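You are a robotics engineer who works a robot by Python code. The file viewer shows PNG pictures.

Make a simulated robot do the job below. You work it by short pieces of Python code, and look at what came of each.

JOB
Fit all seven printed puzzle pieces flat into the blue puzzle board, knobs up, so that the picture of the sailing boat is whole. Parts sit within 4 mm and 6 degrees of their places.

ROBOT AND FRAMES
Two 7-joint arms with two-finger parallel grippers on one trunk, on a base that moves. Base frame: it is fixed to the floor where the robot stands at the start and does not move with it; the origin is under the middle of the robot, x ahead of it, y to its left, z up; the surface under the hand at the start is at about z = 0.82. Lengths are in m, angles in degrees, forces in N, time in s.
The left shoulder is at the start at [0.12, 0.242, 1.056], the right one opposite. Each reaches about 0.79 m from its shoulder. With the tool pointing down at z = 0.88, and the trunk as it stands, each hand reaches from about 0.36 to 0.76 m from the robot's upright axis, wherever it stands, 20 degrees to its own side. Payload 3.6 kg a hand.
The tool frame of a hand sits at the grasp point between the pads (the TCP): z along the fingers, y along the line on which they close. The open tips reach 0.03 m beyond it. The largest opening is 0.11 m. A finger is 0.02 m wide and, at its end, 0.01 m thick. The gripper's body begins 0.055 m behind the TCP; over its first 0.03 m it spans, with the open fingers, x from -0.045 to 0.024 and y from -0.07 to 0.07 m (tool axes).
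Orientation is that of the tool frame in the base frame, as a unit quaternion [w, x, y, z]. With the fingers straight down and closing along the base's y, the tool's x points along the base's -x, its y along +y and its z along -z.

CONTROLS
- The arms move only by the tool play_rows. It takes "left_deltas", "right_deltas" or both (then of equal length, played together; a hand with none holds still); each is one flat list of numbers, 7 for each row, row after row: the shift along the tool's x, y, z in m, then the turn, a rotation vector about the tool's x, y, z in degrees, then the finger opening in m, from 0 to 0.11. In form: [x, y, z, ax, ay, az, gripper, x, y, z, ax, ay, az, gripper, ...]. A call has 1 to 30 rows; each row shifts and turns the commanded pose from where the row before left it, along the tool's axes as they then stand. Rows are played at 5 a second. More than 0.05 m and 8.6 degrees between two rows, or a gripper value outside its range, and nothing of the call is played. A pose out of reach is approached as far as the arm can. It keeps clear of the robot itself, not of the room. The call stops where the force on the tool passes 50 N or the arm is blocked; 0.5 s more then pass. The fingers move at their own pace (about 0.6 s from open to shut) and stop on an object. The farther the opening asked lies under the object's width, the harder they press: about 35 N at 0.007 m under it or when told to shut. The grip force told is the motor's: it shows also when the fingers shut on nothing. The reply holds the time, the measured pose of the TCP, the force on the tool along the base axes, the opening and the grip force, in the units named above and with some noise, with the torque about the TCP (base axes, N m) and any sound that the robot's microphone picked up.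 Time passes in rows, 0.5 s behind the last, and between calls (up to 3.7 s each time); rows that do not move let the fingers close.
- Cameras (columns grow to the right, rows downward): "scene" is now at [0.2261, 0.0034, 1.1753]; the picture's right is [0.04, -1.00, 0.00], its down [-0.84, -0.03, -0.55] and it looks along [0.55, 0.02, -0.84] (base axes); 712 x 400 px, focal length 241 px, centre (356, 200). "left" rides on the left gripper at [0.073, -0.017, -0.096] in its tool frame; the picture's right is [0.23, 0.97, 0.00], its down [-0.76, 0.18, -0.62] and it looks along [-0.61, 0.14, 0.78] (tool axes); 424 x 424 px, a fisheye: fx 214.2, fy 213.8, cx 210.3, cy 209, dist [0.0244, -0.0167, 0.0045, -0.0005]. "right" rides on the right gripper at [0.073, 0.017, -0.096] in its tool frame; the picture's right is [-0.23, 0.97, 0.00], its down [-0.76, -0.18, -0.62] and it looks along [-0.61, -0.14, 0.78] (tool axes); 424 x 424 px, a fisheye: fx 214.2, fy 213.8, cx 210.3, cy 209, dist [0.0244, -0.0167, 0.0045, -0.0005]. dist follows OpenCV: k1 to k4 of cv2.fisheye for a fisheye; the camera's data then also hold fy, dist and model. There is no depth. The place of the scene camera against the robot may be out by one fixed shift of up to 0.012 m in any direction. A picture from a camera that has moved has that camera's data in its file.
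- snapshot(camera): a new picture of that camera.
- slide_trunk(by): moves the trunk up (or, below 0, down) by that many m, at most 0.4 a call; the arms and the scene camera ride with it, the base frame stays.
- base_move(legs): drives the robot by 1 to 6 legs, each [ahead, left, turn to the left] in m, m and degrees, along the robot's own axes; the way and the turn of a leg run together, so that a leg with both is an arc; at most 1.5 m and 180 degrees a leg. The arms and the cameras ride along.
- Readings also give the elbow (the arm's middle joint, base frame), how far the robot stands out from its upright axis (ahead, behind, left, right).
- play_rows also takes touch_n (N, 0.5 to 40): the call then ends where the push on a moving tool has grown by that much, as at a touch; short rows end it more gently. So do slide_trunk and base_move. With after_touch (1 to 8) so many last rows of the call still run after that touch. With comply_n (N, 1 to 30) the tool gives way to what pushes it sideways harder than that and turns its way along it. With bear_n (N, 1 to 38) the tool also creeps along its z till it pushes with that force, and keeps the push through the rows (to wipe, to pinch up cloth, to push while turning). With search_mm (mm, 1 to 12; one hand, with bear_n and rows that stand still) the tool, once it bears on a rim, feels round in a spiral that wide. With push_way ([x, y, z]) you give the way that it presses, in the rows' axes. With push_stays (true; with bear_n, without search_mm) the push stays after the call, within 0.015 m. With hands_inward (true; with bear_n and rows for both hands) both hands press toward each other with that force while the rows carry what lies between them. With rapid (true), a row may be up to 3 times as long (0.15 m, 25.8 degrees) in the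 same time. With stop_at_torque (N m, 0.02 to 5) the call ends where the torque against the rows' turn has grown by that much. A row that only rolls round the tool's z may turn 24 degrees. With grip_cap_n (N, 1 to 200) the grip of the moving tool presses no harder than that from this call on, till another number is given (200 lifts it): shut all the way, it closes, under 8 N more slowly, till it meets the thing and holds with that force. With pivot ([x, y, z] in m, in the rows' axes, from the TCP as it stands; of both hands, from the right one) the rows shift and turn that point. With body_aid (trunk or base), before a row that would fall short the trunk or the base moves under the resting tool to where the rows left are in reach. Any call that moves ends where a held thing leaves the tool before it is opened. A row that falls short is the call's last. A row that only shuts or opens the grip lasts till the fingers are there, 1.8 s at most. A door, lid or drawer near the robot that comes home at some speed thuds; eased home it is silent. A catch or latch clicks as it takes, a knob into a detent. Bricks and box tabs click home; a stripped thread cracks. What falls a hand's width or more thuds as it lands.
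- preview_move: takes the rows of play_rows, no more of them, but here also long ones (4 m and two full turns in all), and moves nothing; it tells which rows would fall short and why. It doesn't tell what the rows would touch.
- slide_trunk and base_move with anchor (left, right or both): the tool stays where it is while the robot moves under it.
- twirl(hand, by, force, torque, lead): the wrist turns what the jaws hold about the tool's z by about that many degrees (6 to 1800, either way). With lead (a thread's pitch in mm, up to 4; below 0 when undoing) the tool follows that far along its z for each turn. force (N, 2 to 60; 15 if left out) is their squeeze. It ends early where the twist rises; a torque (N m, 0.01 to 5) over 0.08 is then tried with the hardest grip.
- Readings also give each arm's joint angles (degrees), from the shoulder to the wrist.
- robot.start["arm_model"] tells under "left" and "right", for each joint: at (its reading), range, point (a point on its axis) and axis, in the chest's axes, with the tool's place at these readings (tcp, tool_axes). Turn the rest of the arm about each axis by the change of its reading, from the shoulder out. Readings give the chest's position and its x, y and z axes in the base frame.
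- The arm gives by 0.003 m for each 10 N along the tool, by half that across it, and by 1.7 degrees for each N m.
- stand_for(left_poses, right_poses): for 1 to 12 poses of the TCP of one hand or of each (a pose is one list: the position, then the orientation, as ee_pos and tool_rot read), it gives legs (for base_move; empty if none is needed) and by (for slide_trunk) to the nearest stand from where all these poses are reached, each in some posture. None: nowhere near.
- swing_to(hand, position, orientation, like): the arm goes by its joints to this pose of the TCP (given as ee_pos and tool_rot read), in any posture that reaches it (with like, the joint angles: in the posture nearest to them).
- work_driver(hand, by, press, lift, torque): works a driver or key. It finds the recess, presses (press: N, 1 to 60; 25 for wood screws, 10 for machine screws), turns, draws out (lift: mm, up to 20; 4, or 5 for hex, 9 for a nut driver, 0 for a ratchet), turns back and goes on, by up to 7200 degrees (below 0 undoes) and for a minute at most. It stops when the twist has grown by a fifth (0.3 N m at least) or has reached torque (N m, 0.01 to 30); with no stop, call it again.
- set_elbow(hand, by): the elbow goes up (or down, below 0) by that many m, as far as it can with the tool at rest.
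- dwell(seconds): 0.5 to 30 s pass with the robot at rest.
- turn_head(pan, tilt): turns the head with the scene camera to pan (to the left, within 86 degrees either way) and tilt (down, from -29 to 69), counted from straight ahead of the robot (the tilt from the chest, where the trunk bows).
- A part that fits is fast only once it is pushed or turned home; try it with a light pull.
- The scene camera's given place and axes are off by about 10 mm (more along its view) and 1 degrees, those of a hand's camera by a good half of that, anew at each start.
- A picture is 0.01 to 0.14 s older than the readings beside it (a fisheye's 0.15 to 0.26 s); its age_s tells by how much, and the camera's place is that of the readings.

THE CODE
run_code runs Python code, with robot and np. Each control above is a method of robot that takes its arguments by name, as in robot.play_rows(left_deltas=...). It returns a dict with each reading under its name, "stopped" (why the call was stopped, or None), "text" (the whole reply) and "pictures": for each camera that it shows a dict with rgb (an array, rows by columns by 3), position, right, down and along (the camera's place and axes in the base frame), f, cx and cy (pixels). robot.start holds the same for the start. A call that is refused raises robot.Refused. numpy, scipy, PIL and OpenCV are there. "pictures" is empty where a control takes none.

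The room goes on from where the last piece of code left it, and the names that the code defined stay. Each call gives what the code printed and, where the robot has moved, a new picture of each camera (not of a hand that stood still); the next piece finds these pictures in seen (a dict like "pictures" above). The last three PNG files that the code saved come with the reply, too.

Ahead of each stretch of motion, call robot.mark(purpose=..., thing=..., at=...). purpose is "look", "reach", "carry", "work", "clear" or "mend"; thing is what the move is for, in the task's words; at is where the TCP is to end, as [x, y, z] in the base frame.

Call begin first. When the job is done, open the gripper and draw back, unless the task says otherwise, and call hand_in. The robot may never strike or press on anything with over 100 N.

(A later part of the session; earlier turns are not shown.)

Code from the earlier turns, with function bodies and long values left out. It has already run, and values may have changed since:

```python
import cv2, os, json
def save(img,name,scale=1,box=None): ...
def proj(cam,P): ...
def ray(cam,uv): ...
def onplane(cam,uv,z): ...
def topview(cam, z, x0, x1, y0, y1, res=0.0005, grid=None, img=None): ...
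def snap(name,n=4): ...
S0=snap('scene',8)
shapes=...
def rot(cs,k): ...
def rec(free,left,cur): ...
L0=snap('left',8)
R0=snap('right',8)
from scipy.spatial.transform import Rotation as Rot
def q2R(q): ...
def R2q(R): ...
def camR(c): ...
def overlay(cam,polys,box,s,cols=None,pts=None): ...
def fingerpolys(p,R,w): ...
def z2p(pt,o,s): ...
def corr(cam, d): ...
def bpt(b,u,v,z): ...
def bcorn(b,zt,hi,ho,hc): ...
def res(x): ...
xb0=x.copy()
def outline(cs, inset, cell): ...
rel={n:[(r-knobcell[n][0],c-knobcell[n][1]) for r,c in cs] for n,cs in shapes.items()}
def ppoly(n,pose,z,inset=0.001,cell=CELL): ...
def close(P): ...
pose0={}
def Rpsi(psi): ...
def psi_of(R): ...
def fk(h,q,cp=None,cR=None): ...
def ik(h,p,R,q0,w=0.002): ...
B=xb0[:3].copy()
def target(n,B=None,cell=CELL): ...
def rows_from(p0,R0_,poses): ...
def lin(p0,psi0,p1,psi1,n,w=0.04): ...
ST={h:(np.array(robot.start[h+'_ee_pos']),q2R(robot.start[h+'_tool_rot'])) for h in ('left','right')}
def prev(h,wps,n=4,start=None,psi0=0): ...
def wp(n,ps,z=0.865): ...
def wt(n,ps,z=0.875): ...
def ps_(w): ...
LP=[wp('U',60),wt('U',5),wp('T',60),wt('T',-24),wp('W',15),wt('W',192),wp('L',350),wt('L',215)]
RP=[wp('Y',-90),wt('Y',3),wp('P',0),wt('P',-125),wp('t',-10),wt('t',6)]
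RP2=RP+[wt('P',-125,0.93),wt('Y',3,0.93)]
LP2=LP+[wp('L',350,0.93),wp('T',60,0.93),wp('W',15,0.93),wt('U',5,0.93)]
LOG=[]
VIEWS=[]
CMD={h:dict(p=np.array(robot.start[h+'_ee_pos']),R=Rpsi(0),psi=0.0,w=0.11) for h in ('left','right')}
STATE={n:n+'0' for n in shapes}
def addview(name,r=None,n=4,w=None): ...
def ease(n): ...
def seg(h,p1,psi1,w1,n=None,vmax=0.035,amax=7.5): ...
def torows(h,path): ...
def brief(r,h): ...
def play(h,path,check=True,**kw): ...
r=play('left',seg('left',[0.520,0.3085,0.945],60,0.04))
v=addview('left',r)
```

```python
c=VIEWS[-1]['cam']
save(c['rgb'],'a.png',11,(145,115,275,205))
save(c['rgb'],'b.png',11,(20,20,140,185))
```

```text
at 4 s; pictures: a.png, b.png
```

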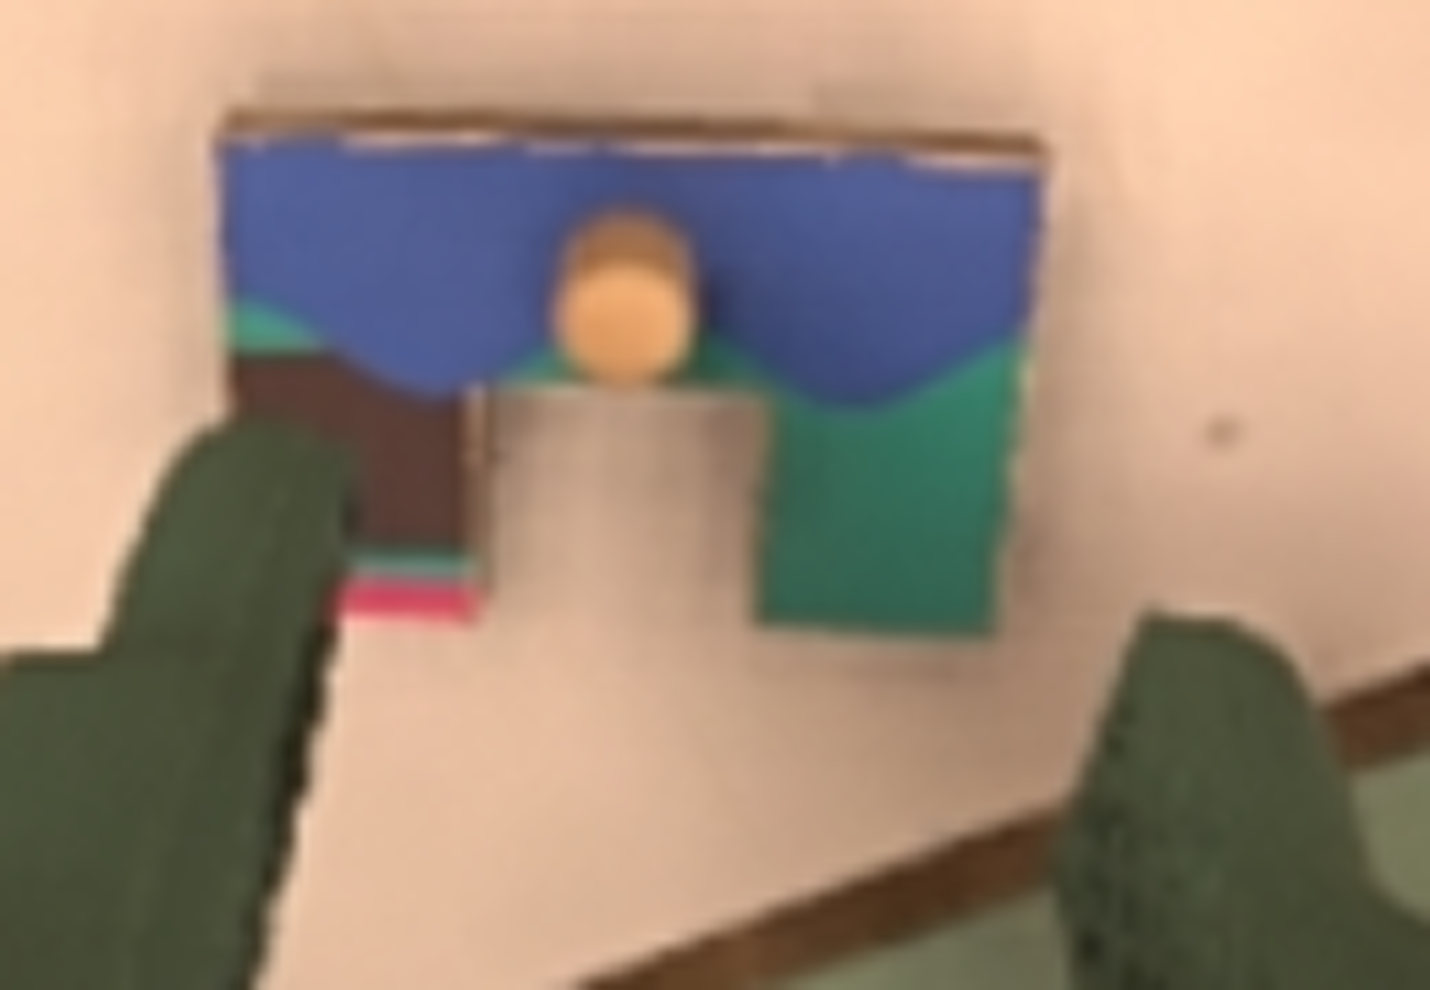

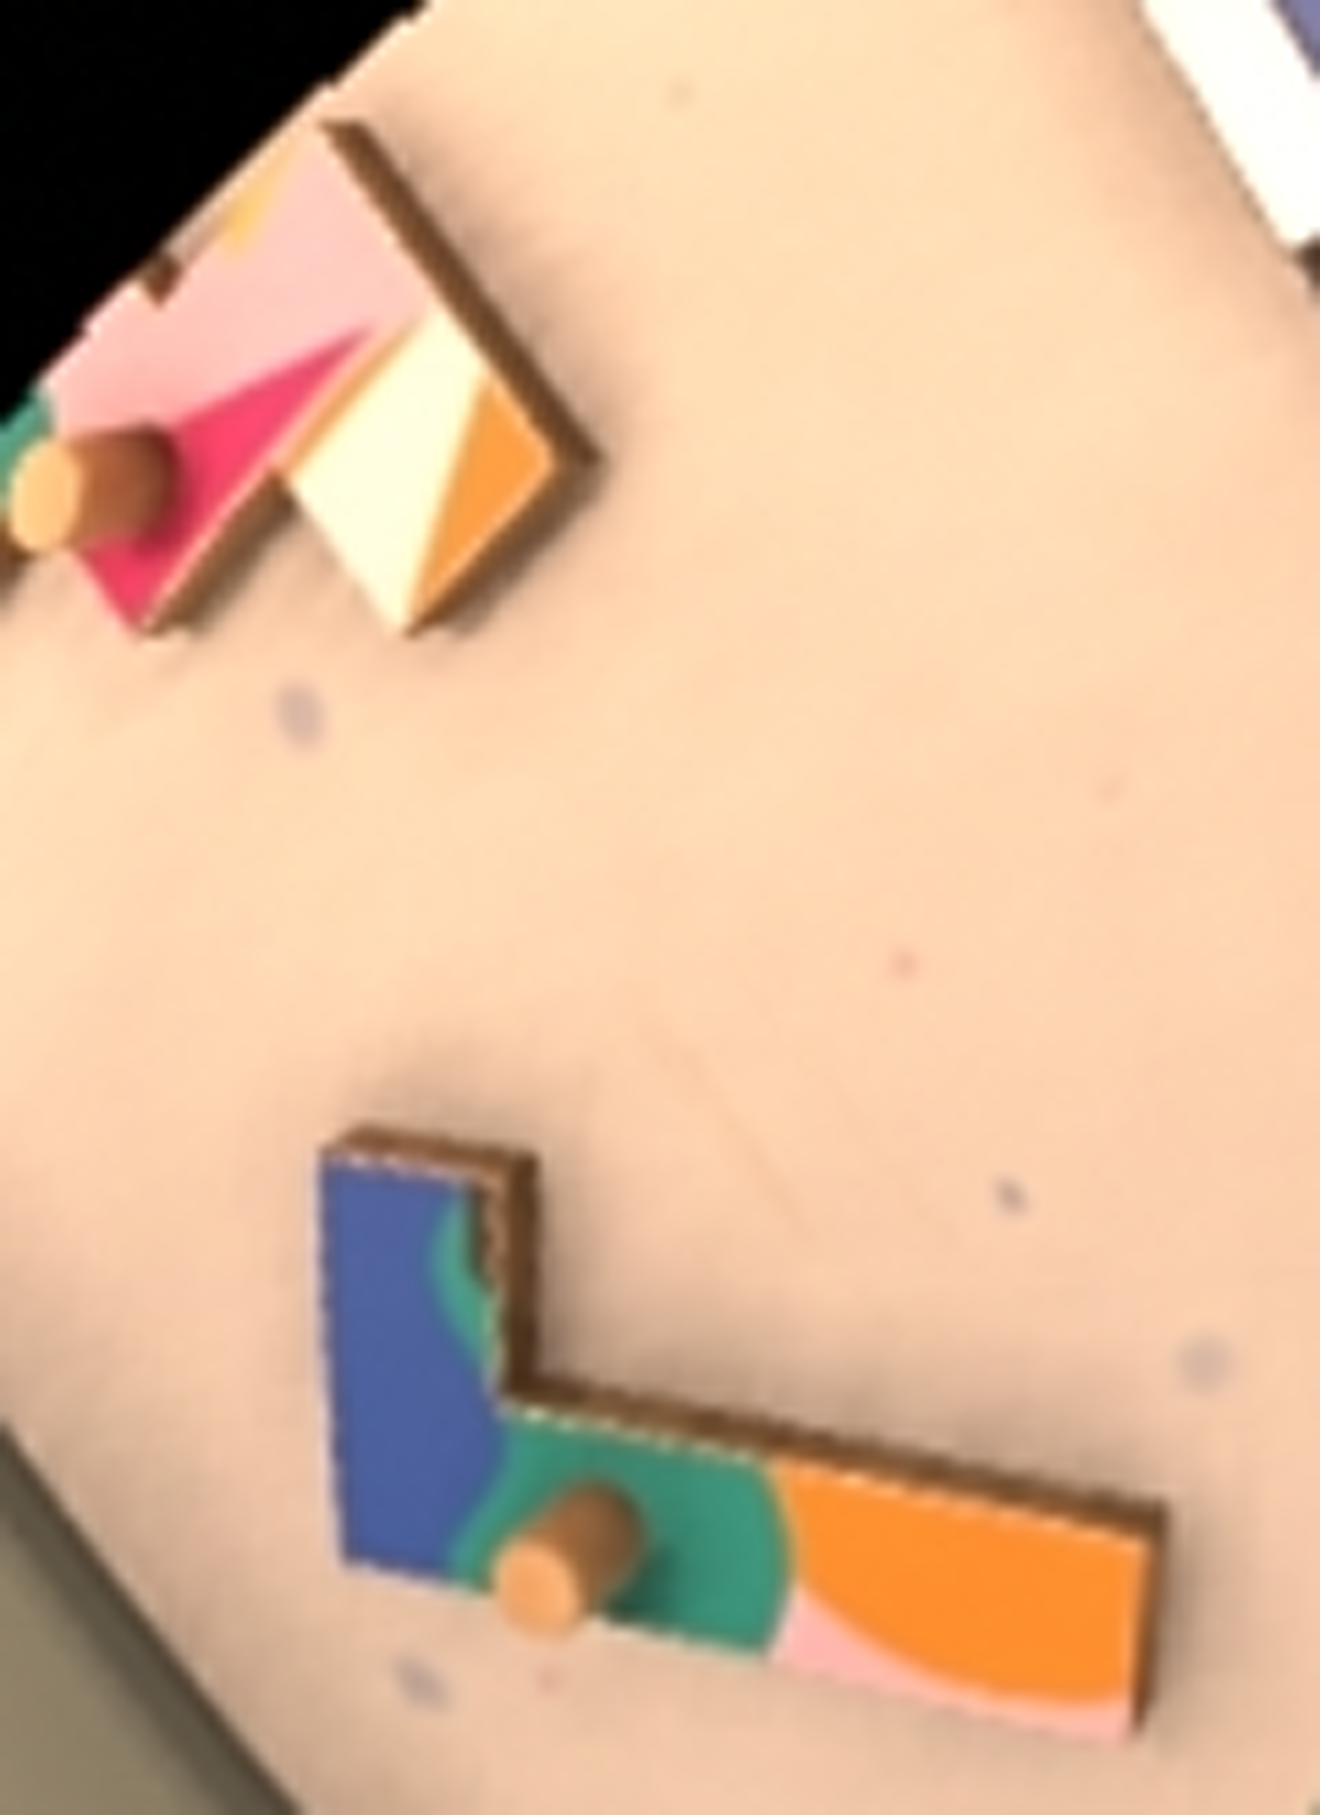

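```python
def orth(R):
    U,_,Vt=np.linalg.svd(R); return U@Vt
MNT={'left':(np.array([0.0728,-0.0174,-0.0955]),orth(np.array([[0.2275,0.9738,0],[-0.762,0.178,-0.6225],[-0.606,0.1416,0.7826]]).T)),
     'right':(np.array([0.0728,0.0174,-0.0955]),orth(np.array([[-0.2275,0.9738,0],[-0.762,-0.178,-0.6225],[-0.606,-0.1416,0.7826]]).T))}
for i,h in ((1,'left'),(2,'right')):
    VIEWS[i]['ee']=np.array(robot.start[h+'_ee_pos']);VIEWS[i]['q']=robot.start[h+'_tool_rot'];VIEWS[i]['cmd']=dict(p=VIEWS[i]['ee'],R=Rpsi(0))
def rv(x): return Rot.from_rotvec(x).as_matrix()
def toolprior(v):
    if 'tp' not in v:
        t,M=MNT[v['mount']]; Rc=orth(camR(v['cam']))@M.T; pc=v['cam']['position']-Rc@t
        R=orth(Rc+q2R(v['q'])+0.7*v['cmd']['R']); v['tp']=((0.7*pc+v['ee'])/1.7,R)
    return v['tp']
par={};pri={}
def addp(k,x,sig,mean=None):
    par[k]=np.array(x,float); pri[k]=(np.array(x if mean is None else mean,float),np.array(sig,float)*np.ones(len(x)))
D=np.radians
addp('m_scene',xb0[7:13],[.008]*3+[D(.8)]*3,np.zeros(6))
addp('m_left',xb0[13:19],[.004]*3+[D(.45)]*3,np.zeros(6))
addp('m_right',xb0[19:25],[.004]*3+[D(.45)]*3,np.zeros(6))
addp('B',xb0[:3],1.0)
addp('Bg',[0.8345,0.0788,0.0938,0.0534,0.007],[.05,.01,.01,.01,.003])
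addp('Pg',[0.828,0.008,0.026,0.0012,0.0008,0.006,0.018],[.05,.003,.002,.001,.001,.002,.005]) # ztop,thick,cell,inset print,inset body,knob r,knob h
for n in shapes: addp(n+'0',pose0[n],1.0)
def vkey(v): return v.get('vk','v%d'%v['id'])
def toolpose(v,P):
    p,R=toolprior(v); d=P[vkey(v)]; return p+d[:3],rv(d[3:])@R
def vcam(v,P=None):
    P=P or par; h=v['mount']
    if h=='scene':
        c=corr(v['cam'],P['m_scene']+P[vkey(v)]); return c
    p,R=toolpose(v,P); t,M=MNT[h]; d=P['m_'+h]; c=dict(v['cam'])
    c['position']=p+R@(t+M@d[:3]); c['right'],c['down'],c['along']=(R@M@rv(d[3:])).T
    return c
def initview(v):
    k=vkey(v)
    if k not in par: addp(k,np.zeros(6),[.0005]*3+[D(.13)]*3)
def objT(key,v,P):
    # frame of an object: origin on the top face, axes u,v,up
    if key[0]=='B':
        b=P[key]; z=P['Bg'][0]
    elif key[1]=='0':
        b=P[key]; z=P['Pg'][0]
    elif key[1]=='1':
        b=P[key]; z=P['Bg'][0]-P['Bg'][4]+P['Pg'][1]+(b[3] if len(b)>3 else 0)
    else:
        p,R=toolpose(v,P) if v['mount']!='scene' else toolpose(v['hv'],P)
        t,Rr=heldT(P[key]); return p+R@t,R@Rr
    c,s=np.cos(b[2]),np.sin(b[2]); return np.array([b[0],b[1],z]),np.array([[s,c,0],[-c,s,0],[0,0,1.]])
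def heldT(g):
    # g: x,y,z in tool, yaw of the piece less psi of the hand, two tilts about the tool's x and y
    c,s=np.cos(g[3]),np.sin(g[3]); return g[:3],rv([g[4],g[5],0])@np.diag([-1.,1,-1])@np.array([[s,c,0],[-c,s,0],[0,0,1.]])
def segs(key,P):
    # list of (a,b,outward normal,kind)
    out=[]
    def ring(V,z,kind,ccw=True):
        for i in range(len(V)):
            a,b=V[i],V[(i+1)%len(V)]; t=(b-a)/np.linalg.norm(b-a); nn=np.array([t[1],-t[0],0])*(1 if ccw else -1)
            out.append((np.r_[a,z],np.r_[b,z],nn,kind))
    if key[0]=='B':
        _,hi,ho,hc,dp=P['Bg']
        ring(np.array([(-ho,-ho),(ho,-ho),(ho,ho),(-ho,ho)]),0,'top')
        V=np.array([(-hi,-hi),(hi,-hi),(hi,hc),(hc,hc),(hc,hi),(-hc,hi),(-hc,hc),(-hi,hc)])
        ring(V,0,'itop',False); ring(V,-dp,'bot',False)
    else:
        g=P['Pg']; n=key[0]
        ring(outl(n,g[3],g[2]),0,'top'); ring(outl(n,g[4],g[2]),-g[1],'bot')
        a=np.arange(12)*np.pi/6; ring(np.stack([np.cos(a),np.sin(a)],1)*g[5]*1.02,g[6],'knob')
    return out
OL={n:(outline(rel[n],0,1.0),outline(rel[n],1.0,0)) for n in shapes}
def outl(n,inset,cell): return OL[n][0]*cell+OL[n][1]*inset
def box(x0,x1,y0,y1,z0,z1): return np.array([(x,y,z) for x in (x0,x1) for y in (y0,y1) for z in (z0,z1)])
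def hullfill(mask,cam,Pts,dil=0):
    d=(Pts-cam['position'])@cam['along']
    if cam.get('model')!='fisheye' and (d<0.01).any(): return
    uv=proj(cam,Pts); h=cv2.convexHull(np.round(uv*4).astype(np.int32)); cv2.fillConvexPoly(mask,h,1,cv2.LINE_8,2)
def dense(Pt):
    return np.vstack([Pt]+[(Pt[i]+Pt[j])[None]/2 for i in range(len(Pt)) for j in range(i)])
def handboxes(w):
    bs=[]
    for sg in (1,-1):
        bs.append(box(-.0105,.0105,sg*(w/2-.0005),sg*(w/2+.0105),-.0,.0305)); bs.append(box(-.013,.013,sg*(w/2-.0005),sg*(w/2+.024),-.06,.006))
    return bs
BODY={'left':np.array([(0,270),(18,270),(50,222),(130,235),(260,256),(368,266),(385,310),(424,330),(424,424),(0,424)]),
      'right':np.array([(424,270),(385,270),(368,228),(290,238),(160,256),(55,270),(40,310),(0,330),(0,424),(424,424)])}
def viewmask(v,cam):
    im=v['cam']['rgb']; m=np.zeros(im.shape[:2],np.uint8); h=v['mount']
    if h!='scene':
        p,R=toolpose(v,par)
        for b in handboxes(v['w']): hullfill(m,cam,dense(b)@R.T+p)
        cv2.fillPoly(m,[BODY[h].astype(np.int32)],1)
        m|=cv2.dilate((im.max(2)<14).astype(np.uint8),np.ones((5,5)))
    f=im.astype(int); gr=((f[...,1]-f[...,0]>-1)&(f[...,1]-f[...,2]>7)&(f[...,0]-f[...,2]>-8)&(f[...,1]<150)&(f[...,1]-f[...,0]<35)).astype(np.uint8)
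    m|=cv2.morphologyEx(gr,cv2.MORPH_OPEN,np.ones((4,4)))
    for b in v.get('maskpolys',[]): cv2.fillPoly(m,[np.array(b,np.int32)],1)
    return cv2.dilate(m,np.ones((5,5)))
def prism_mask(shape,cam,key,v,knob=True,body=True):
    m=np.zeros(shape,np.uint8); t,R=objT(key,v,par); g=par['Pg']
    if knob:
        a=np.arange(12)*np.pi/6; c=np.stack([np.cos(a)*g[5],np.sin(a)*g[5],0*a],1)
        hullfill(m,cam,np.vstack([c,c+[0,0,g[6]]])@R.T+t)
    if body:
        for r,c in rel[key[0]]:
            hullfill(m,cam,box((c-.5)*g[2],(c+.5)*g[2],(-r-.5)*g[2],(-r+.5)*g[2],-g[1],0)@R.T+t)
    return m
def vobjs(v):
    ks=[v.get('B','B')]+[k for k in v['state'].values() if k in par and (k[1] in '01' or v['mount']==HAND.get(k) or 'hv' in v)]
    return [k for k in ks if k not in v.get('skip',())]
HAND={}
def measure(v,rng=3.0,only=None):
    initview(v); cam=vcam(v); im=v['cam']['rgb'].astype(np.float32); H,W=im.shape[:2]
    m0=viewmask(v,cam); keys=vobjs(v); K3=np.ones((3,3),np.uint8);K5=np.ones((5,5),np.uint8)
    km=np.zeros((H,W),np.uint8); hm=np.zeros((H,W),np.uint8); im1=np.zeros((H,W),np.uint8)
    for k in keys:
        if k[0]=='B': continue
        km|=prism_mask((H,W),cam,k,v,True,False)
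        if k[1] not in '01': hm|=prism_mask((H,W),cam,k,v)
        if k[1]=='1': im1|=prism_mask((H,W),cam,k,v,False,True)
    km=cv2.dilate(km,K5); hm=cv2.dilate(hm,np.ones((7,7),np.uint8)); im1d=cv2.dilate(im1,K5)
    ts=np.arange(-rng-2.5,rng+2.51,0.25); M=v.setdefault('meas',{})
    for k in keys:
        if only and k not in only: continue
        t,R=objT(k,v,par); recs=[]; M.pop(k,None)
        if np.linalg.norm(t-cam['position'])>0.75: continue
        for si,(a,b,nn,kind) in enumerate(segs(k,par)):
            A,Bq,Nw=R@a+t,R@b+t,R@nn
            if ((A-cam['position'])@cam['along']<0.03) or ((Bq-cam['position'])@cam['along']<0.03): continue
            Lp=np.linalg.norm(proj(cam,A)-proj(cam,Bq))
            if kind=='knob':
                if Lp<2.2: continue
                fr=np.array([0.5])
            else:
                if Lp<6: continue
                fr=np.arange(2.2,Lp-2.2,1.5)/Lp
            Q=A+(Bq-A)*fr[:,None]; uv=proj(cam,Q); tg=proj(cam,Q+(Bq-A)*1e-3)-uv; tg/=np.linalg.norm(tg,axis=1,keepdims=True)
            n2=np.stack([tg[:,1],-tg[:,0]],1); n2*=np.sign(((proj(cam,Q+Nw*1e-4)-uv)*n2).sum(1))[:,None]
            th=par['Bg'][4] if k[0]=='B' else par['Pg'][1]
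            side=((proj(cam,Q-R[:,2]*th*(1 if kind!='bot' else -1))-uv)*n2).sum(1)*(1 if kind!='bot' else -1)
            ok=(uv[:,0]>4)&(uv[:,0]<W-5)&(uv[:,1]>4)&(uv[:,1]<H-5)
            ii=np.clip(np.round(uv).astype(int),0,[W-1,H-1]); at=lambda m:m[ii[:,1],ii[:,0]]>0
            ok&=~at(m0)
            if kind!='knob': ok&=~at(km)
            if k[0]=='B' or k[1] in '01': ok&=~at(hm)
            if kind=='bot':
                ok&=side>2.5
                if k[0]=='B' : ok&=~at(im1d)
                elif k[1]=='1': ok&=False
            if not ok.any(): continue
            fr,uv,n2,tg,side=fr[ok],uv[ok],n2[ok],tg[ok],side[ok]
            S=uv[:,None,:]+ts[None,:,None]*n2[:,None,:]
            pr=0
            for o in (-0.7,0,0.7):
                S2=(S+o*tg[:,None,:]).astype(np.float32); pr=pr+cv2.remap(im,S2[...,0],S2[...,1],cv2.INTER_CUBIC,borderMode=cv2.BORDER_REPLICATE)/3
            if kind=='bot': pr=pr[:,::-1]
            dg=np.linalg.norm(pr[:,2:]-pr[:,:-2],axis=2)*2; tc=ts[1:-1]
            for j in range(len(fr)):
                g=dg[j]; pk=np.where((g[1:-1]>g[:-2])&(g[1:-1]>=g[2:]))[0]+1; pk=pk[(np.abs(tc[pk])<=rng)&(g[pk]>14)]
                if not len(pk): continue
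                # first strong step, coming from the plain side
                sc=g[pk]*np.exp(-tc[pk]**2/(2*(rng*0.7)**2)); pk=pk[sc>0.4*sc.max()]; i=pk[0]
                d=tc[i]+0.25*0.5*(g[i-1]-g[i+1])/(g[i-1]-2*g[i]+g[i+1]-1e-9)
                if kind=='bot': d=-d
                wgt=min(1,g[i]/40)*(0.6 if (kind!='bot' and kind!='knob' and 0<side[j]<2) else 1)*(0.6 if kind=='bot' else 1)
                recs.append((si,fr[j],*(uv[j]+d*n2[j]),*n2[j],wgt))
        if len(recs)>=6: M[k]=np.array(recs)
def objres(v,k,P,cam=None):
    m=v['meas'][k]; S=segs(k,P); A=np.array([s[0] for s in S]);Bq=np.array([s[1] for s in S]); si=m[:,0].astype(int)
    t,R=objT(k,v,P); Q=(A[si]+(Bq[si]-A[si])*m[:,1:2])@R.T+t
    return ((proj(cam or vcam(v,P),Q)-m[:,2:4])*m[:,4:6]).sum(1)
def solve(views,free=None,it=4,sig=0.9,verbose=True):
    def deps(v,k):
        d=['m_'+v['mount'],vkey(v),k]+(['Bg'] if k[0]=='B' else ['Pg'])
        if k[0]!='B' and k[1]=='1': d.append('Bg')
        if k[0]!='B' and k[1] not in '01' and 'hv' in v: d.append(vkey(v['hv']))
        return d
    ks=[]
    for v in views:
        for k in v.get('meas',{}):
            for d in deps(v,k):
                if d not in ks and (free is None or d in free): ks.append(d)
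    off=np.cumsum([0]+[len(par[k]) for k in ks]); ix={k:np.arange(off[i],off[i+1]) for i,k in enumerate(ks)}
    for _ in range(it):
        Hh=np.zeros((off[-1],off[-1]));g=np.zeros(off[-1])
        for k in ks:
            mu,s=pri[k]; Hh[ix[k],ix[k]]+=1/s**2; g[ix[k]]+=(par[k]-mu)/s**2
        for v in views:
            cam=vcam(v)
            for k in v.get('meas',{}):
                dk=[d for d in deps(v,k) if d in ix]
                if not dk: continue
                r0=objres(v,k,par,cam); J=[];I=[]
                for d in dk:
                    for i in range(len(par[d])):
                        P=dict(par); P[d]=par[d].copy(); P[d][i]+=1e-6
                        J.append((objres(v,k,P,None if d[0] in 'mv' and d!=k else cam)-r0)/1e-6); I.append(ix[d][i])
                J=np.array(J).T; w=(v['meas'][k][:,6]/sig)**2/(1+(r0/0.5)**2)
                Hh[np.ix_(I,I)]+=J.T@(J*w[:,None]); g[I]+=J.T@(w*r0)
        dx=-np.linalg.solve(Hh,g)
        for k in ks: par[k]=par[k]+dx[ix[k]]
    C=np.linalg.inv(Hh); SD={k:np.sqrt(np.diag(C))[ix[k]] for k in ks}
    if verbose:
        for v in views: print(v['id'],v['mount'],{k:(len(m),round(float(np.median(np.abs(objres(v,k,par)))),2)) for k,m in v.get('meas',{}).items()},np.round(par[vkey(v)]*([1000]*3+[57.3]*3),2))
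    return SD
def show(v,boxp,s,name,extra=None,dots=True):
    cam=vcam(v); polys=[];cols=[]
    for k in vobjs(v):
        t,R=objT(k,v,par)
        for a,b,nn,kind in segs(k,par):
            if kind=='bot' and (R@nn)@(cam['position']-(R@a+t))<0: continue
            if (R@a+t-cam['position'])@cam['along']<0.02: continue
            polys.append([R@a+t,R@b+t]); cols.append((0,255,0) if kind!='bot' else (0,255,255))
    for e in (extra or []): polys.append(e); cols.append((255,0,255))
    pts=np.vstack([m[:,2:4] for m in v['meas'].values()]) if dots and v.get('meas') else None
    save(overlay(cam,polys,boxp,s,cols,pts),name)
for v in VIEWS: initview(v)
import time; t0=time.time()
for rng in (4,3,2,1.5):
    for v in VIEWS: measure(v,rng)
    SD=solve(VIEWS,it=3,verbose=(rng==1.5))
print(time.time()-t0)
def rep(ks):
    for k in ks: print(k,np.round(par[k],5).tolist(),'sd',np.round(SD[k],5).tolist() if k in SD else '')
rep([k for k in par if k[0]!='v'])
show(VIEWS[4],(0,0,380,230),4,'a.png'); show(VIEWS[3],(10,0,260,230),5,'b.png'); show(VIEWS[0],(160,85,440,270),5,'c.png')
```

```text
0 scene {'B': (532, 0.13), 'U0': (88, 0.2), 'L0': (79, 0.23), 'W0': (63, 0.21), 'T0': (61, 0.15), 'Y0': (83, 0.24), 'P0': (67, 0.2), 't0': (74, 0.33)} [-0.01  0.03 -0.    0.03  0.02 -0.01]
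1 left {'B': (345, 0.28), 'U0': (50, 0.1), 'L0': (39, 0.16), 'W0': (32, 0.41), 'T0': (19, 0.14), 'Y0': (24, 0.12), 'P0': (20, 0.16)} [-0.13 -0.13  0.13 -0.04 -0.01  0.  ]
2 right {'B': (358, 0.12), 'U0': (55, 0.15), 'L0': (40, 0.26), 'T0': (25, 0.29), 'Y0': (70, 0.25), 'P0': (52, 0.15)} [ 0.    0.05  0.03  0.   -0.01 -0.02]
3 left {'B': (540, 0.17), 'U0': (85, 0.2), 'L0': (23, 0.16), 'W0': (51, 0.32), 'T0': (73, 0.35), 'Y0': (26, 0.14)} [ 0.4   0.23 -0.02 -0.   -0.02  0.09]
4 left {'B': (357, 0.18), 'U0': (141, 0.24), 'L0': (185, 0.39), 'W0': (106, 0.38)} [-0.25 -0.16 -0.14  0.04  0.1  -0.07]
11.240171670913696
m_scene [-0.00359, 0.0068, -0.00106, 0.01677, 0.01177, -0.00935] sd [0.00227, 0.00231, 0.00256, 0.00282, 0.00374, 0.00425]
m_left [4e-05, 0.00237, 0.0038, -0.00616, 0.01052, 0.00201] sd [0.00133, 0.0021, 0.00227, 0.00234, 0.00315, 0.00373]
m_right [0.00322, 0.00097, -0.00197, -0.00182, 0.0002, 0.0036] sd [0.00236, 0.00251, 0.00255, 0.00334, 0.00382, 0.00406]
B [0.45415, 0.1543, 0.14626] sd [0.00145, 0.00151, 0.00439]
Bg [0.83712, 0.07848, 0.09362, 0.0526, 0.00706] sd [0.003, 0.00033, 0.00039, 0.00025, 0.00049]
Pg [0.82926, 0.0084, 0.02608, 0.00138, 0.00088, 0.00564, 0.01524] sd [0.0031, 0.00069, 0.00017, 0.00011, 0.00052, 0.00029, 0.00057]
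U0 [0.52761, 0.31167, -0.33795] sd [0.00129, 0.00126, 0.00663]
L0 [0.67653, 0.28053, -0.5685] sd [0.00194, 0.00173, 0.00665]
W0 [0.66987, 0.15218, 0.19979] sd [0.00207, 0.00201, 0.00963]
T0 [0.64993, 0.04383, 0.04024] sd [0.00229, 0.00227, 0.01291]
Y0 [0.5071, -0.06738, 0.10098] sd [0.00232, 0.00238, 0.00967]
P0 [0.53853, -0.22768, -0.87086] sd [0.00298, 0.00314, 0.01698]
t0 [0.57705, -0.33551, -0.07915] sd [0.00357, 0.00379, 0.021]
at 4 s; pictures: a.png, b.png, c.png
```

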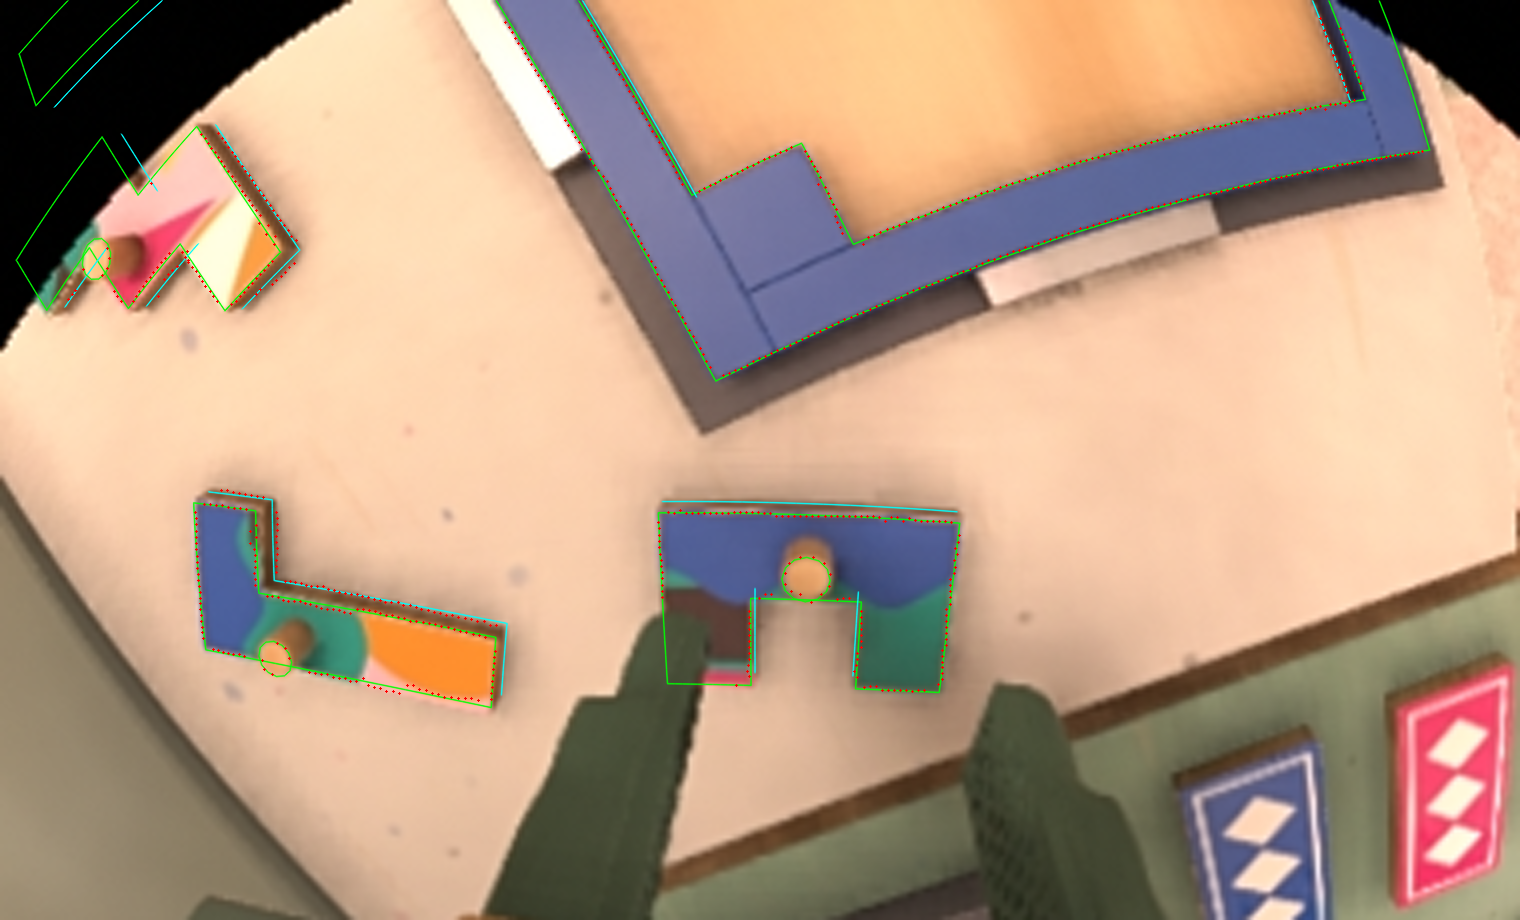

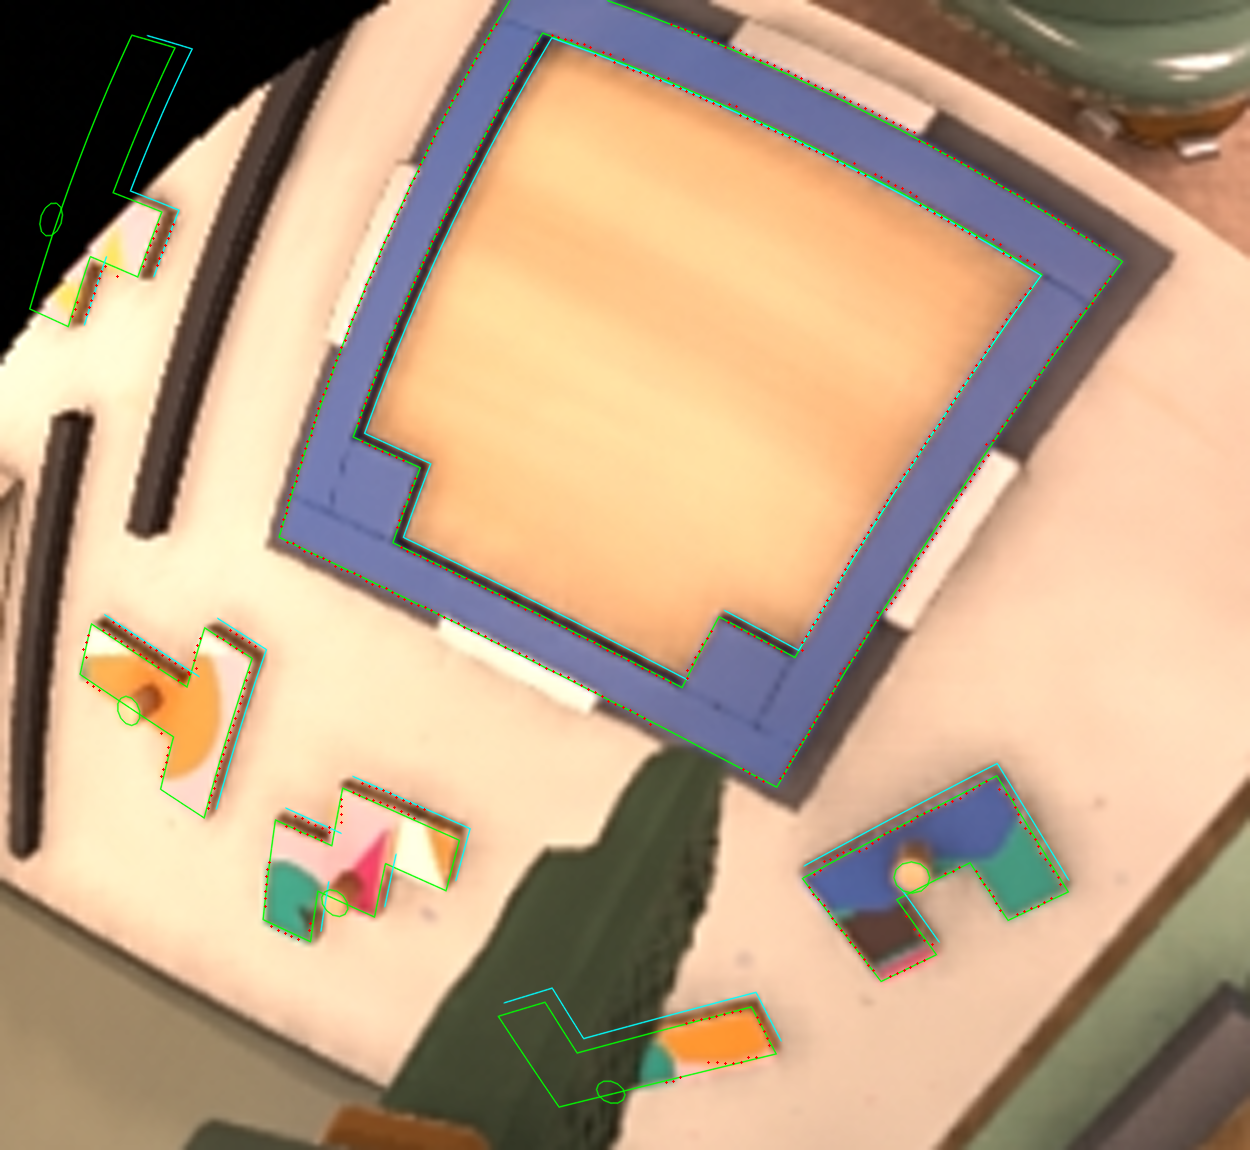

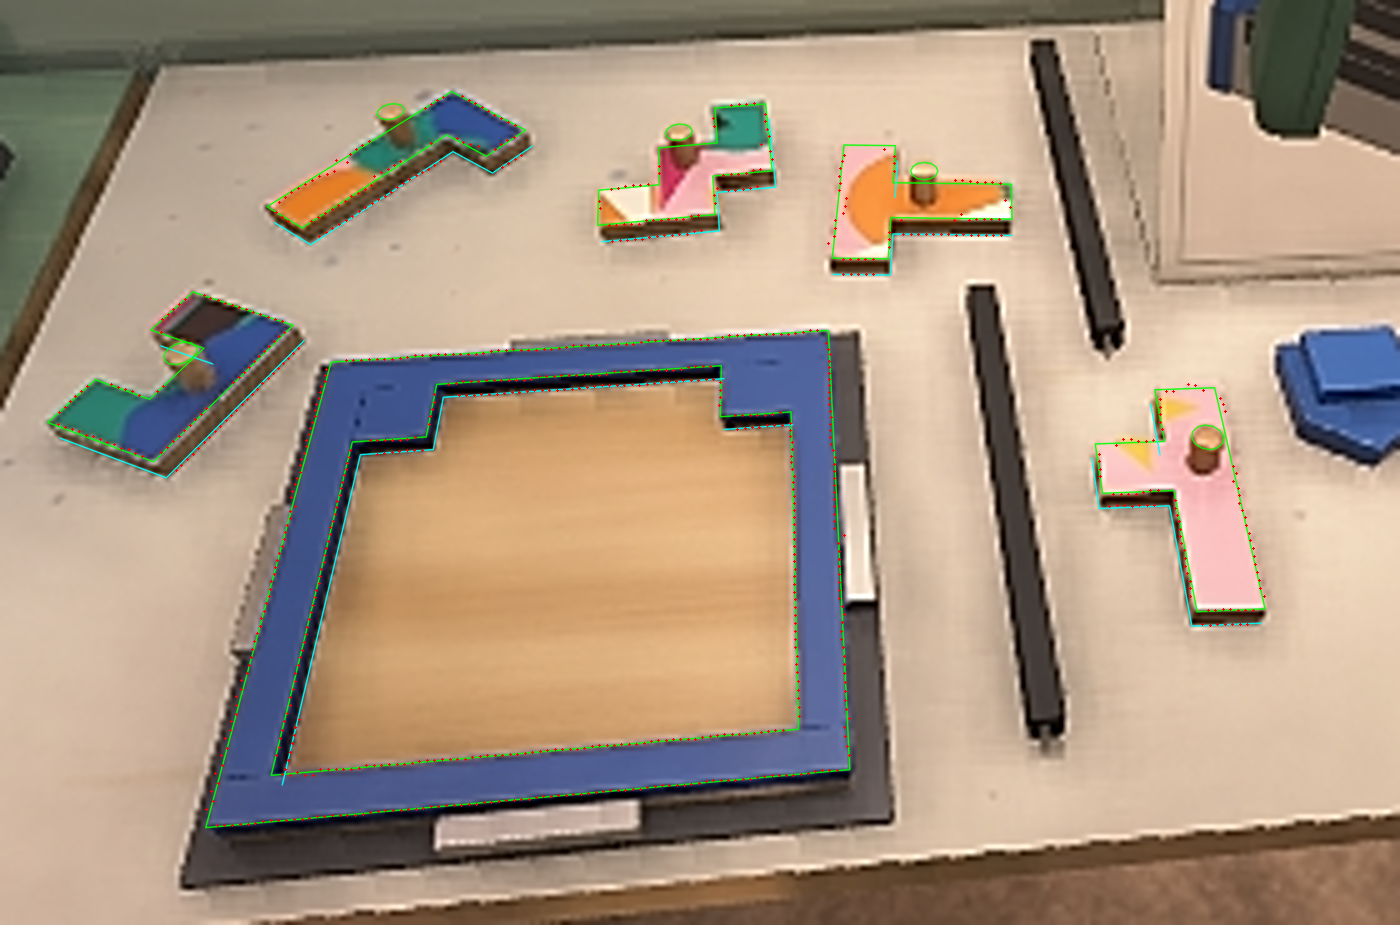

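```python
ims=[]
for i in (1,3,4):
    v=VIEWS[i]; p,R=toolpose(v,par); cam=vcam(v); w=v['w']; row=[]
    for sg in (-1,1):
        u=proj(cam,p+R@np.array([0,sg*(w/2+0.004),0.024])).round().astype(int); print(i,sg,u)
        row.append(overlay(cam,fingerpolys(p,R,w),(u[0]-24,u[1]-24,u[0]+24,u[1]+24),10))
    ims.append(np.vstack(row))
save(np.hstack(ims),'a.png')
```

```text
1 -1 [119 163]
1 1 [290 197]
3 -1 [145 168]
3 1 [268 192]
4 -1 [172 172]
4 1 [244 187]
at 4 s; pictures: a.png
```

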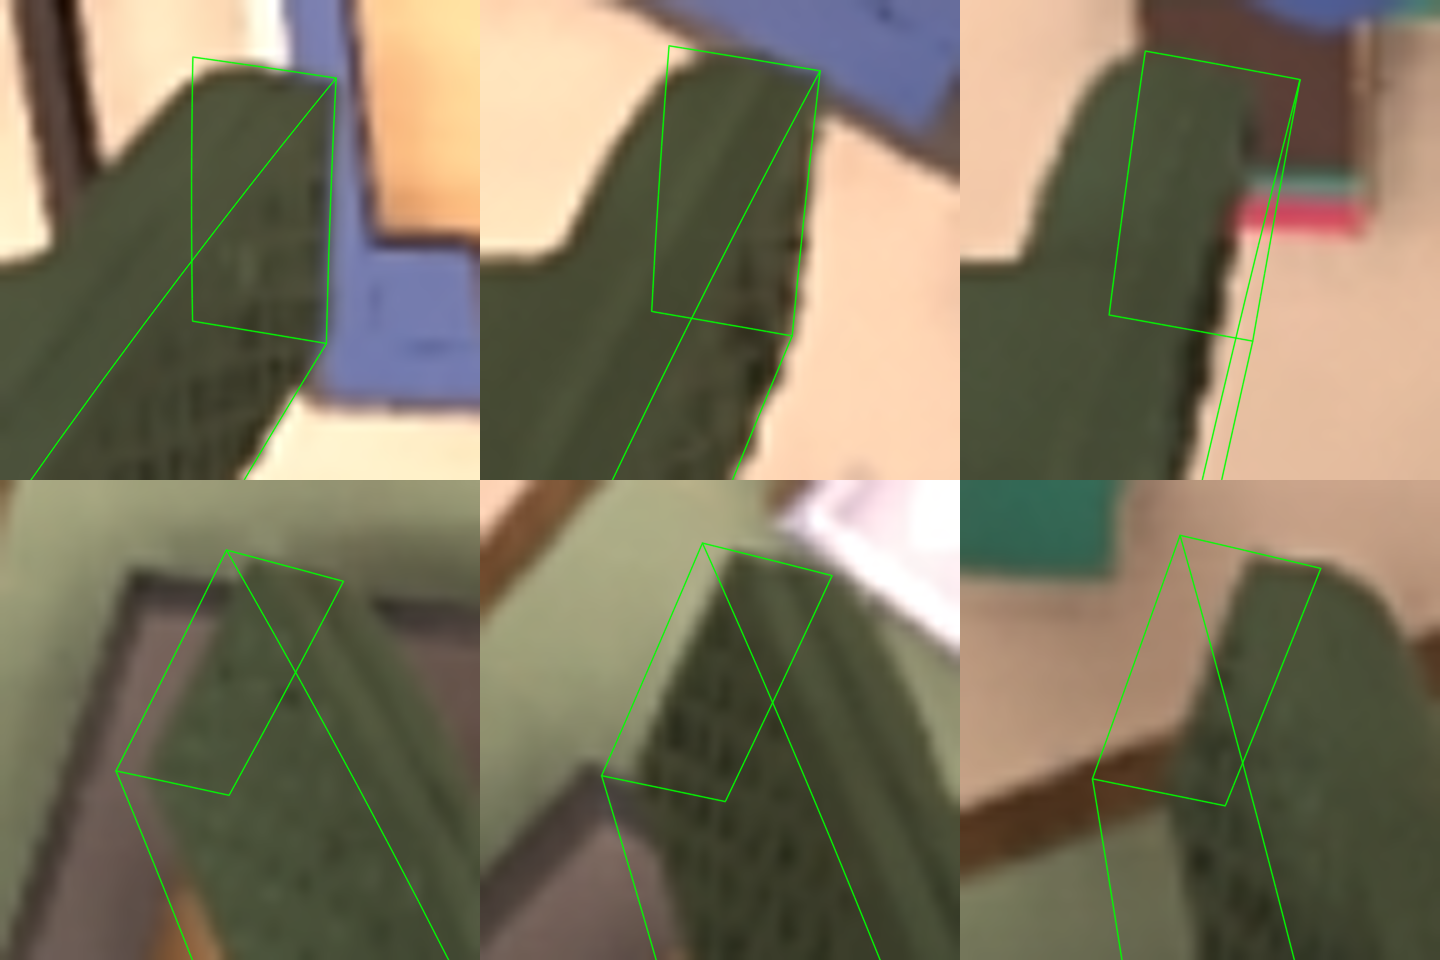

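```python
r=robot.snapshot(camera='left'); c=r['pictures']['left']; print(c['age_s'],c['position'],VIEWS[4]['cam']['age_s'],VIEWS[4]['cam']['position'])
a=VIEWS[4]['cam']['rgb'].astype(int); b=c['rgb'].astype(int)
save(np.hstack([c['rgb'],np.clip(128+(a-b)*3,0,255).astype(np.uint8),np.clip(128+(a-LOG[-1][2]['pictures']['left']['rgb'])*3,0,255).astype(np.uint8)]),'a.png',1.3)
```

```text
0.208 [0.4994 0.238  1.0395] 0.208 [0.4994 0.238  1.0395]
Traceback (most recent call last):
  File "code16", line 4, in <module>
    save(np.hstack([c['rgb'],np.clip(128+(a-b)*3,0,255).astype(np.uint8),np.clip(128+(a-LOG[-1][2]['pictures']['left']['rgb'])*3,0,255).astype(np.uint8)]),'a.png',1.3)
                                                                                        ~~~~~~~~~~~~~~~~~~~~~~^^^^^^^^
KeyError: 'left'
at 4 s; pictures: none, as the robot has not moved
```

```python
save(np.hstack([c['rgb'],np.clip(128+(a-b)*3,0,255).astype(np.uint8)]),'a.png',1.6)
print(LOG[-1][2]['pictures'].keys(), seen.keys())
# fingertip inner corners, by intersecting rays with the planes z=0.03 of the tool
for i,pts in ((1,[(119,163,330,82),(290,197,250,82)]),(3,[(145,168,325,78),(268,192,258,72)]),(4,[(172,172,290,75),(244,187,288,80)])):
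    v=VIEWS[i]; p,R=toolpose(v,par); cam=vcam(v); o=[]
    for (u0,v0,X,Y) in pts:
        uv=z2p((X,Y),(u0-24,v0-24),10); d=R.T@ray(cam,uv); c0=R.T@(cam['position']-p); o.append(c0+d*(0.03-c0[2])/d[2])
    print(v['w'],o[0],o[1],o[1][1]-o[0][1])
```

```text
dict_keys([]) dict_keys(['scene', 'right', 'left'])
0.11 [ 0.0096 -0.0554  0.03  ] [0.0095 0.0572 0.03  ] 0.11259494758505145
0.0747 [ 0.0093 -0.0382  0.03  ] [0.01   0.0401 0.03  ] 0.07833276543004648
0.0397 [ 0.0096 -0.023   0.03  ] [0.0093 0.0249 0.03  ] 0.047880750595469895
at 4 s; pictures: a.png
```

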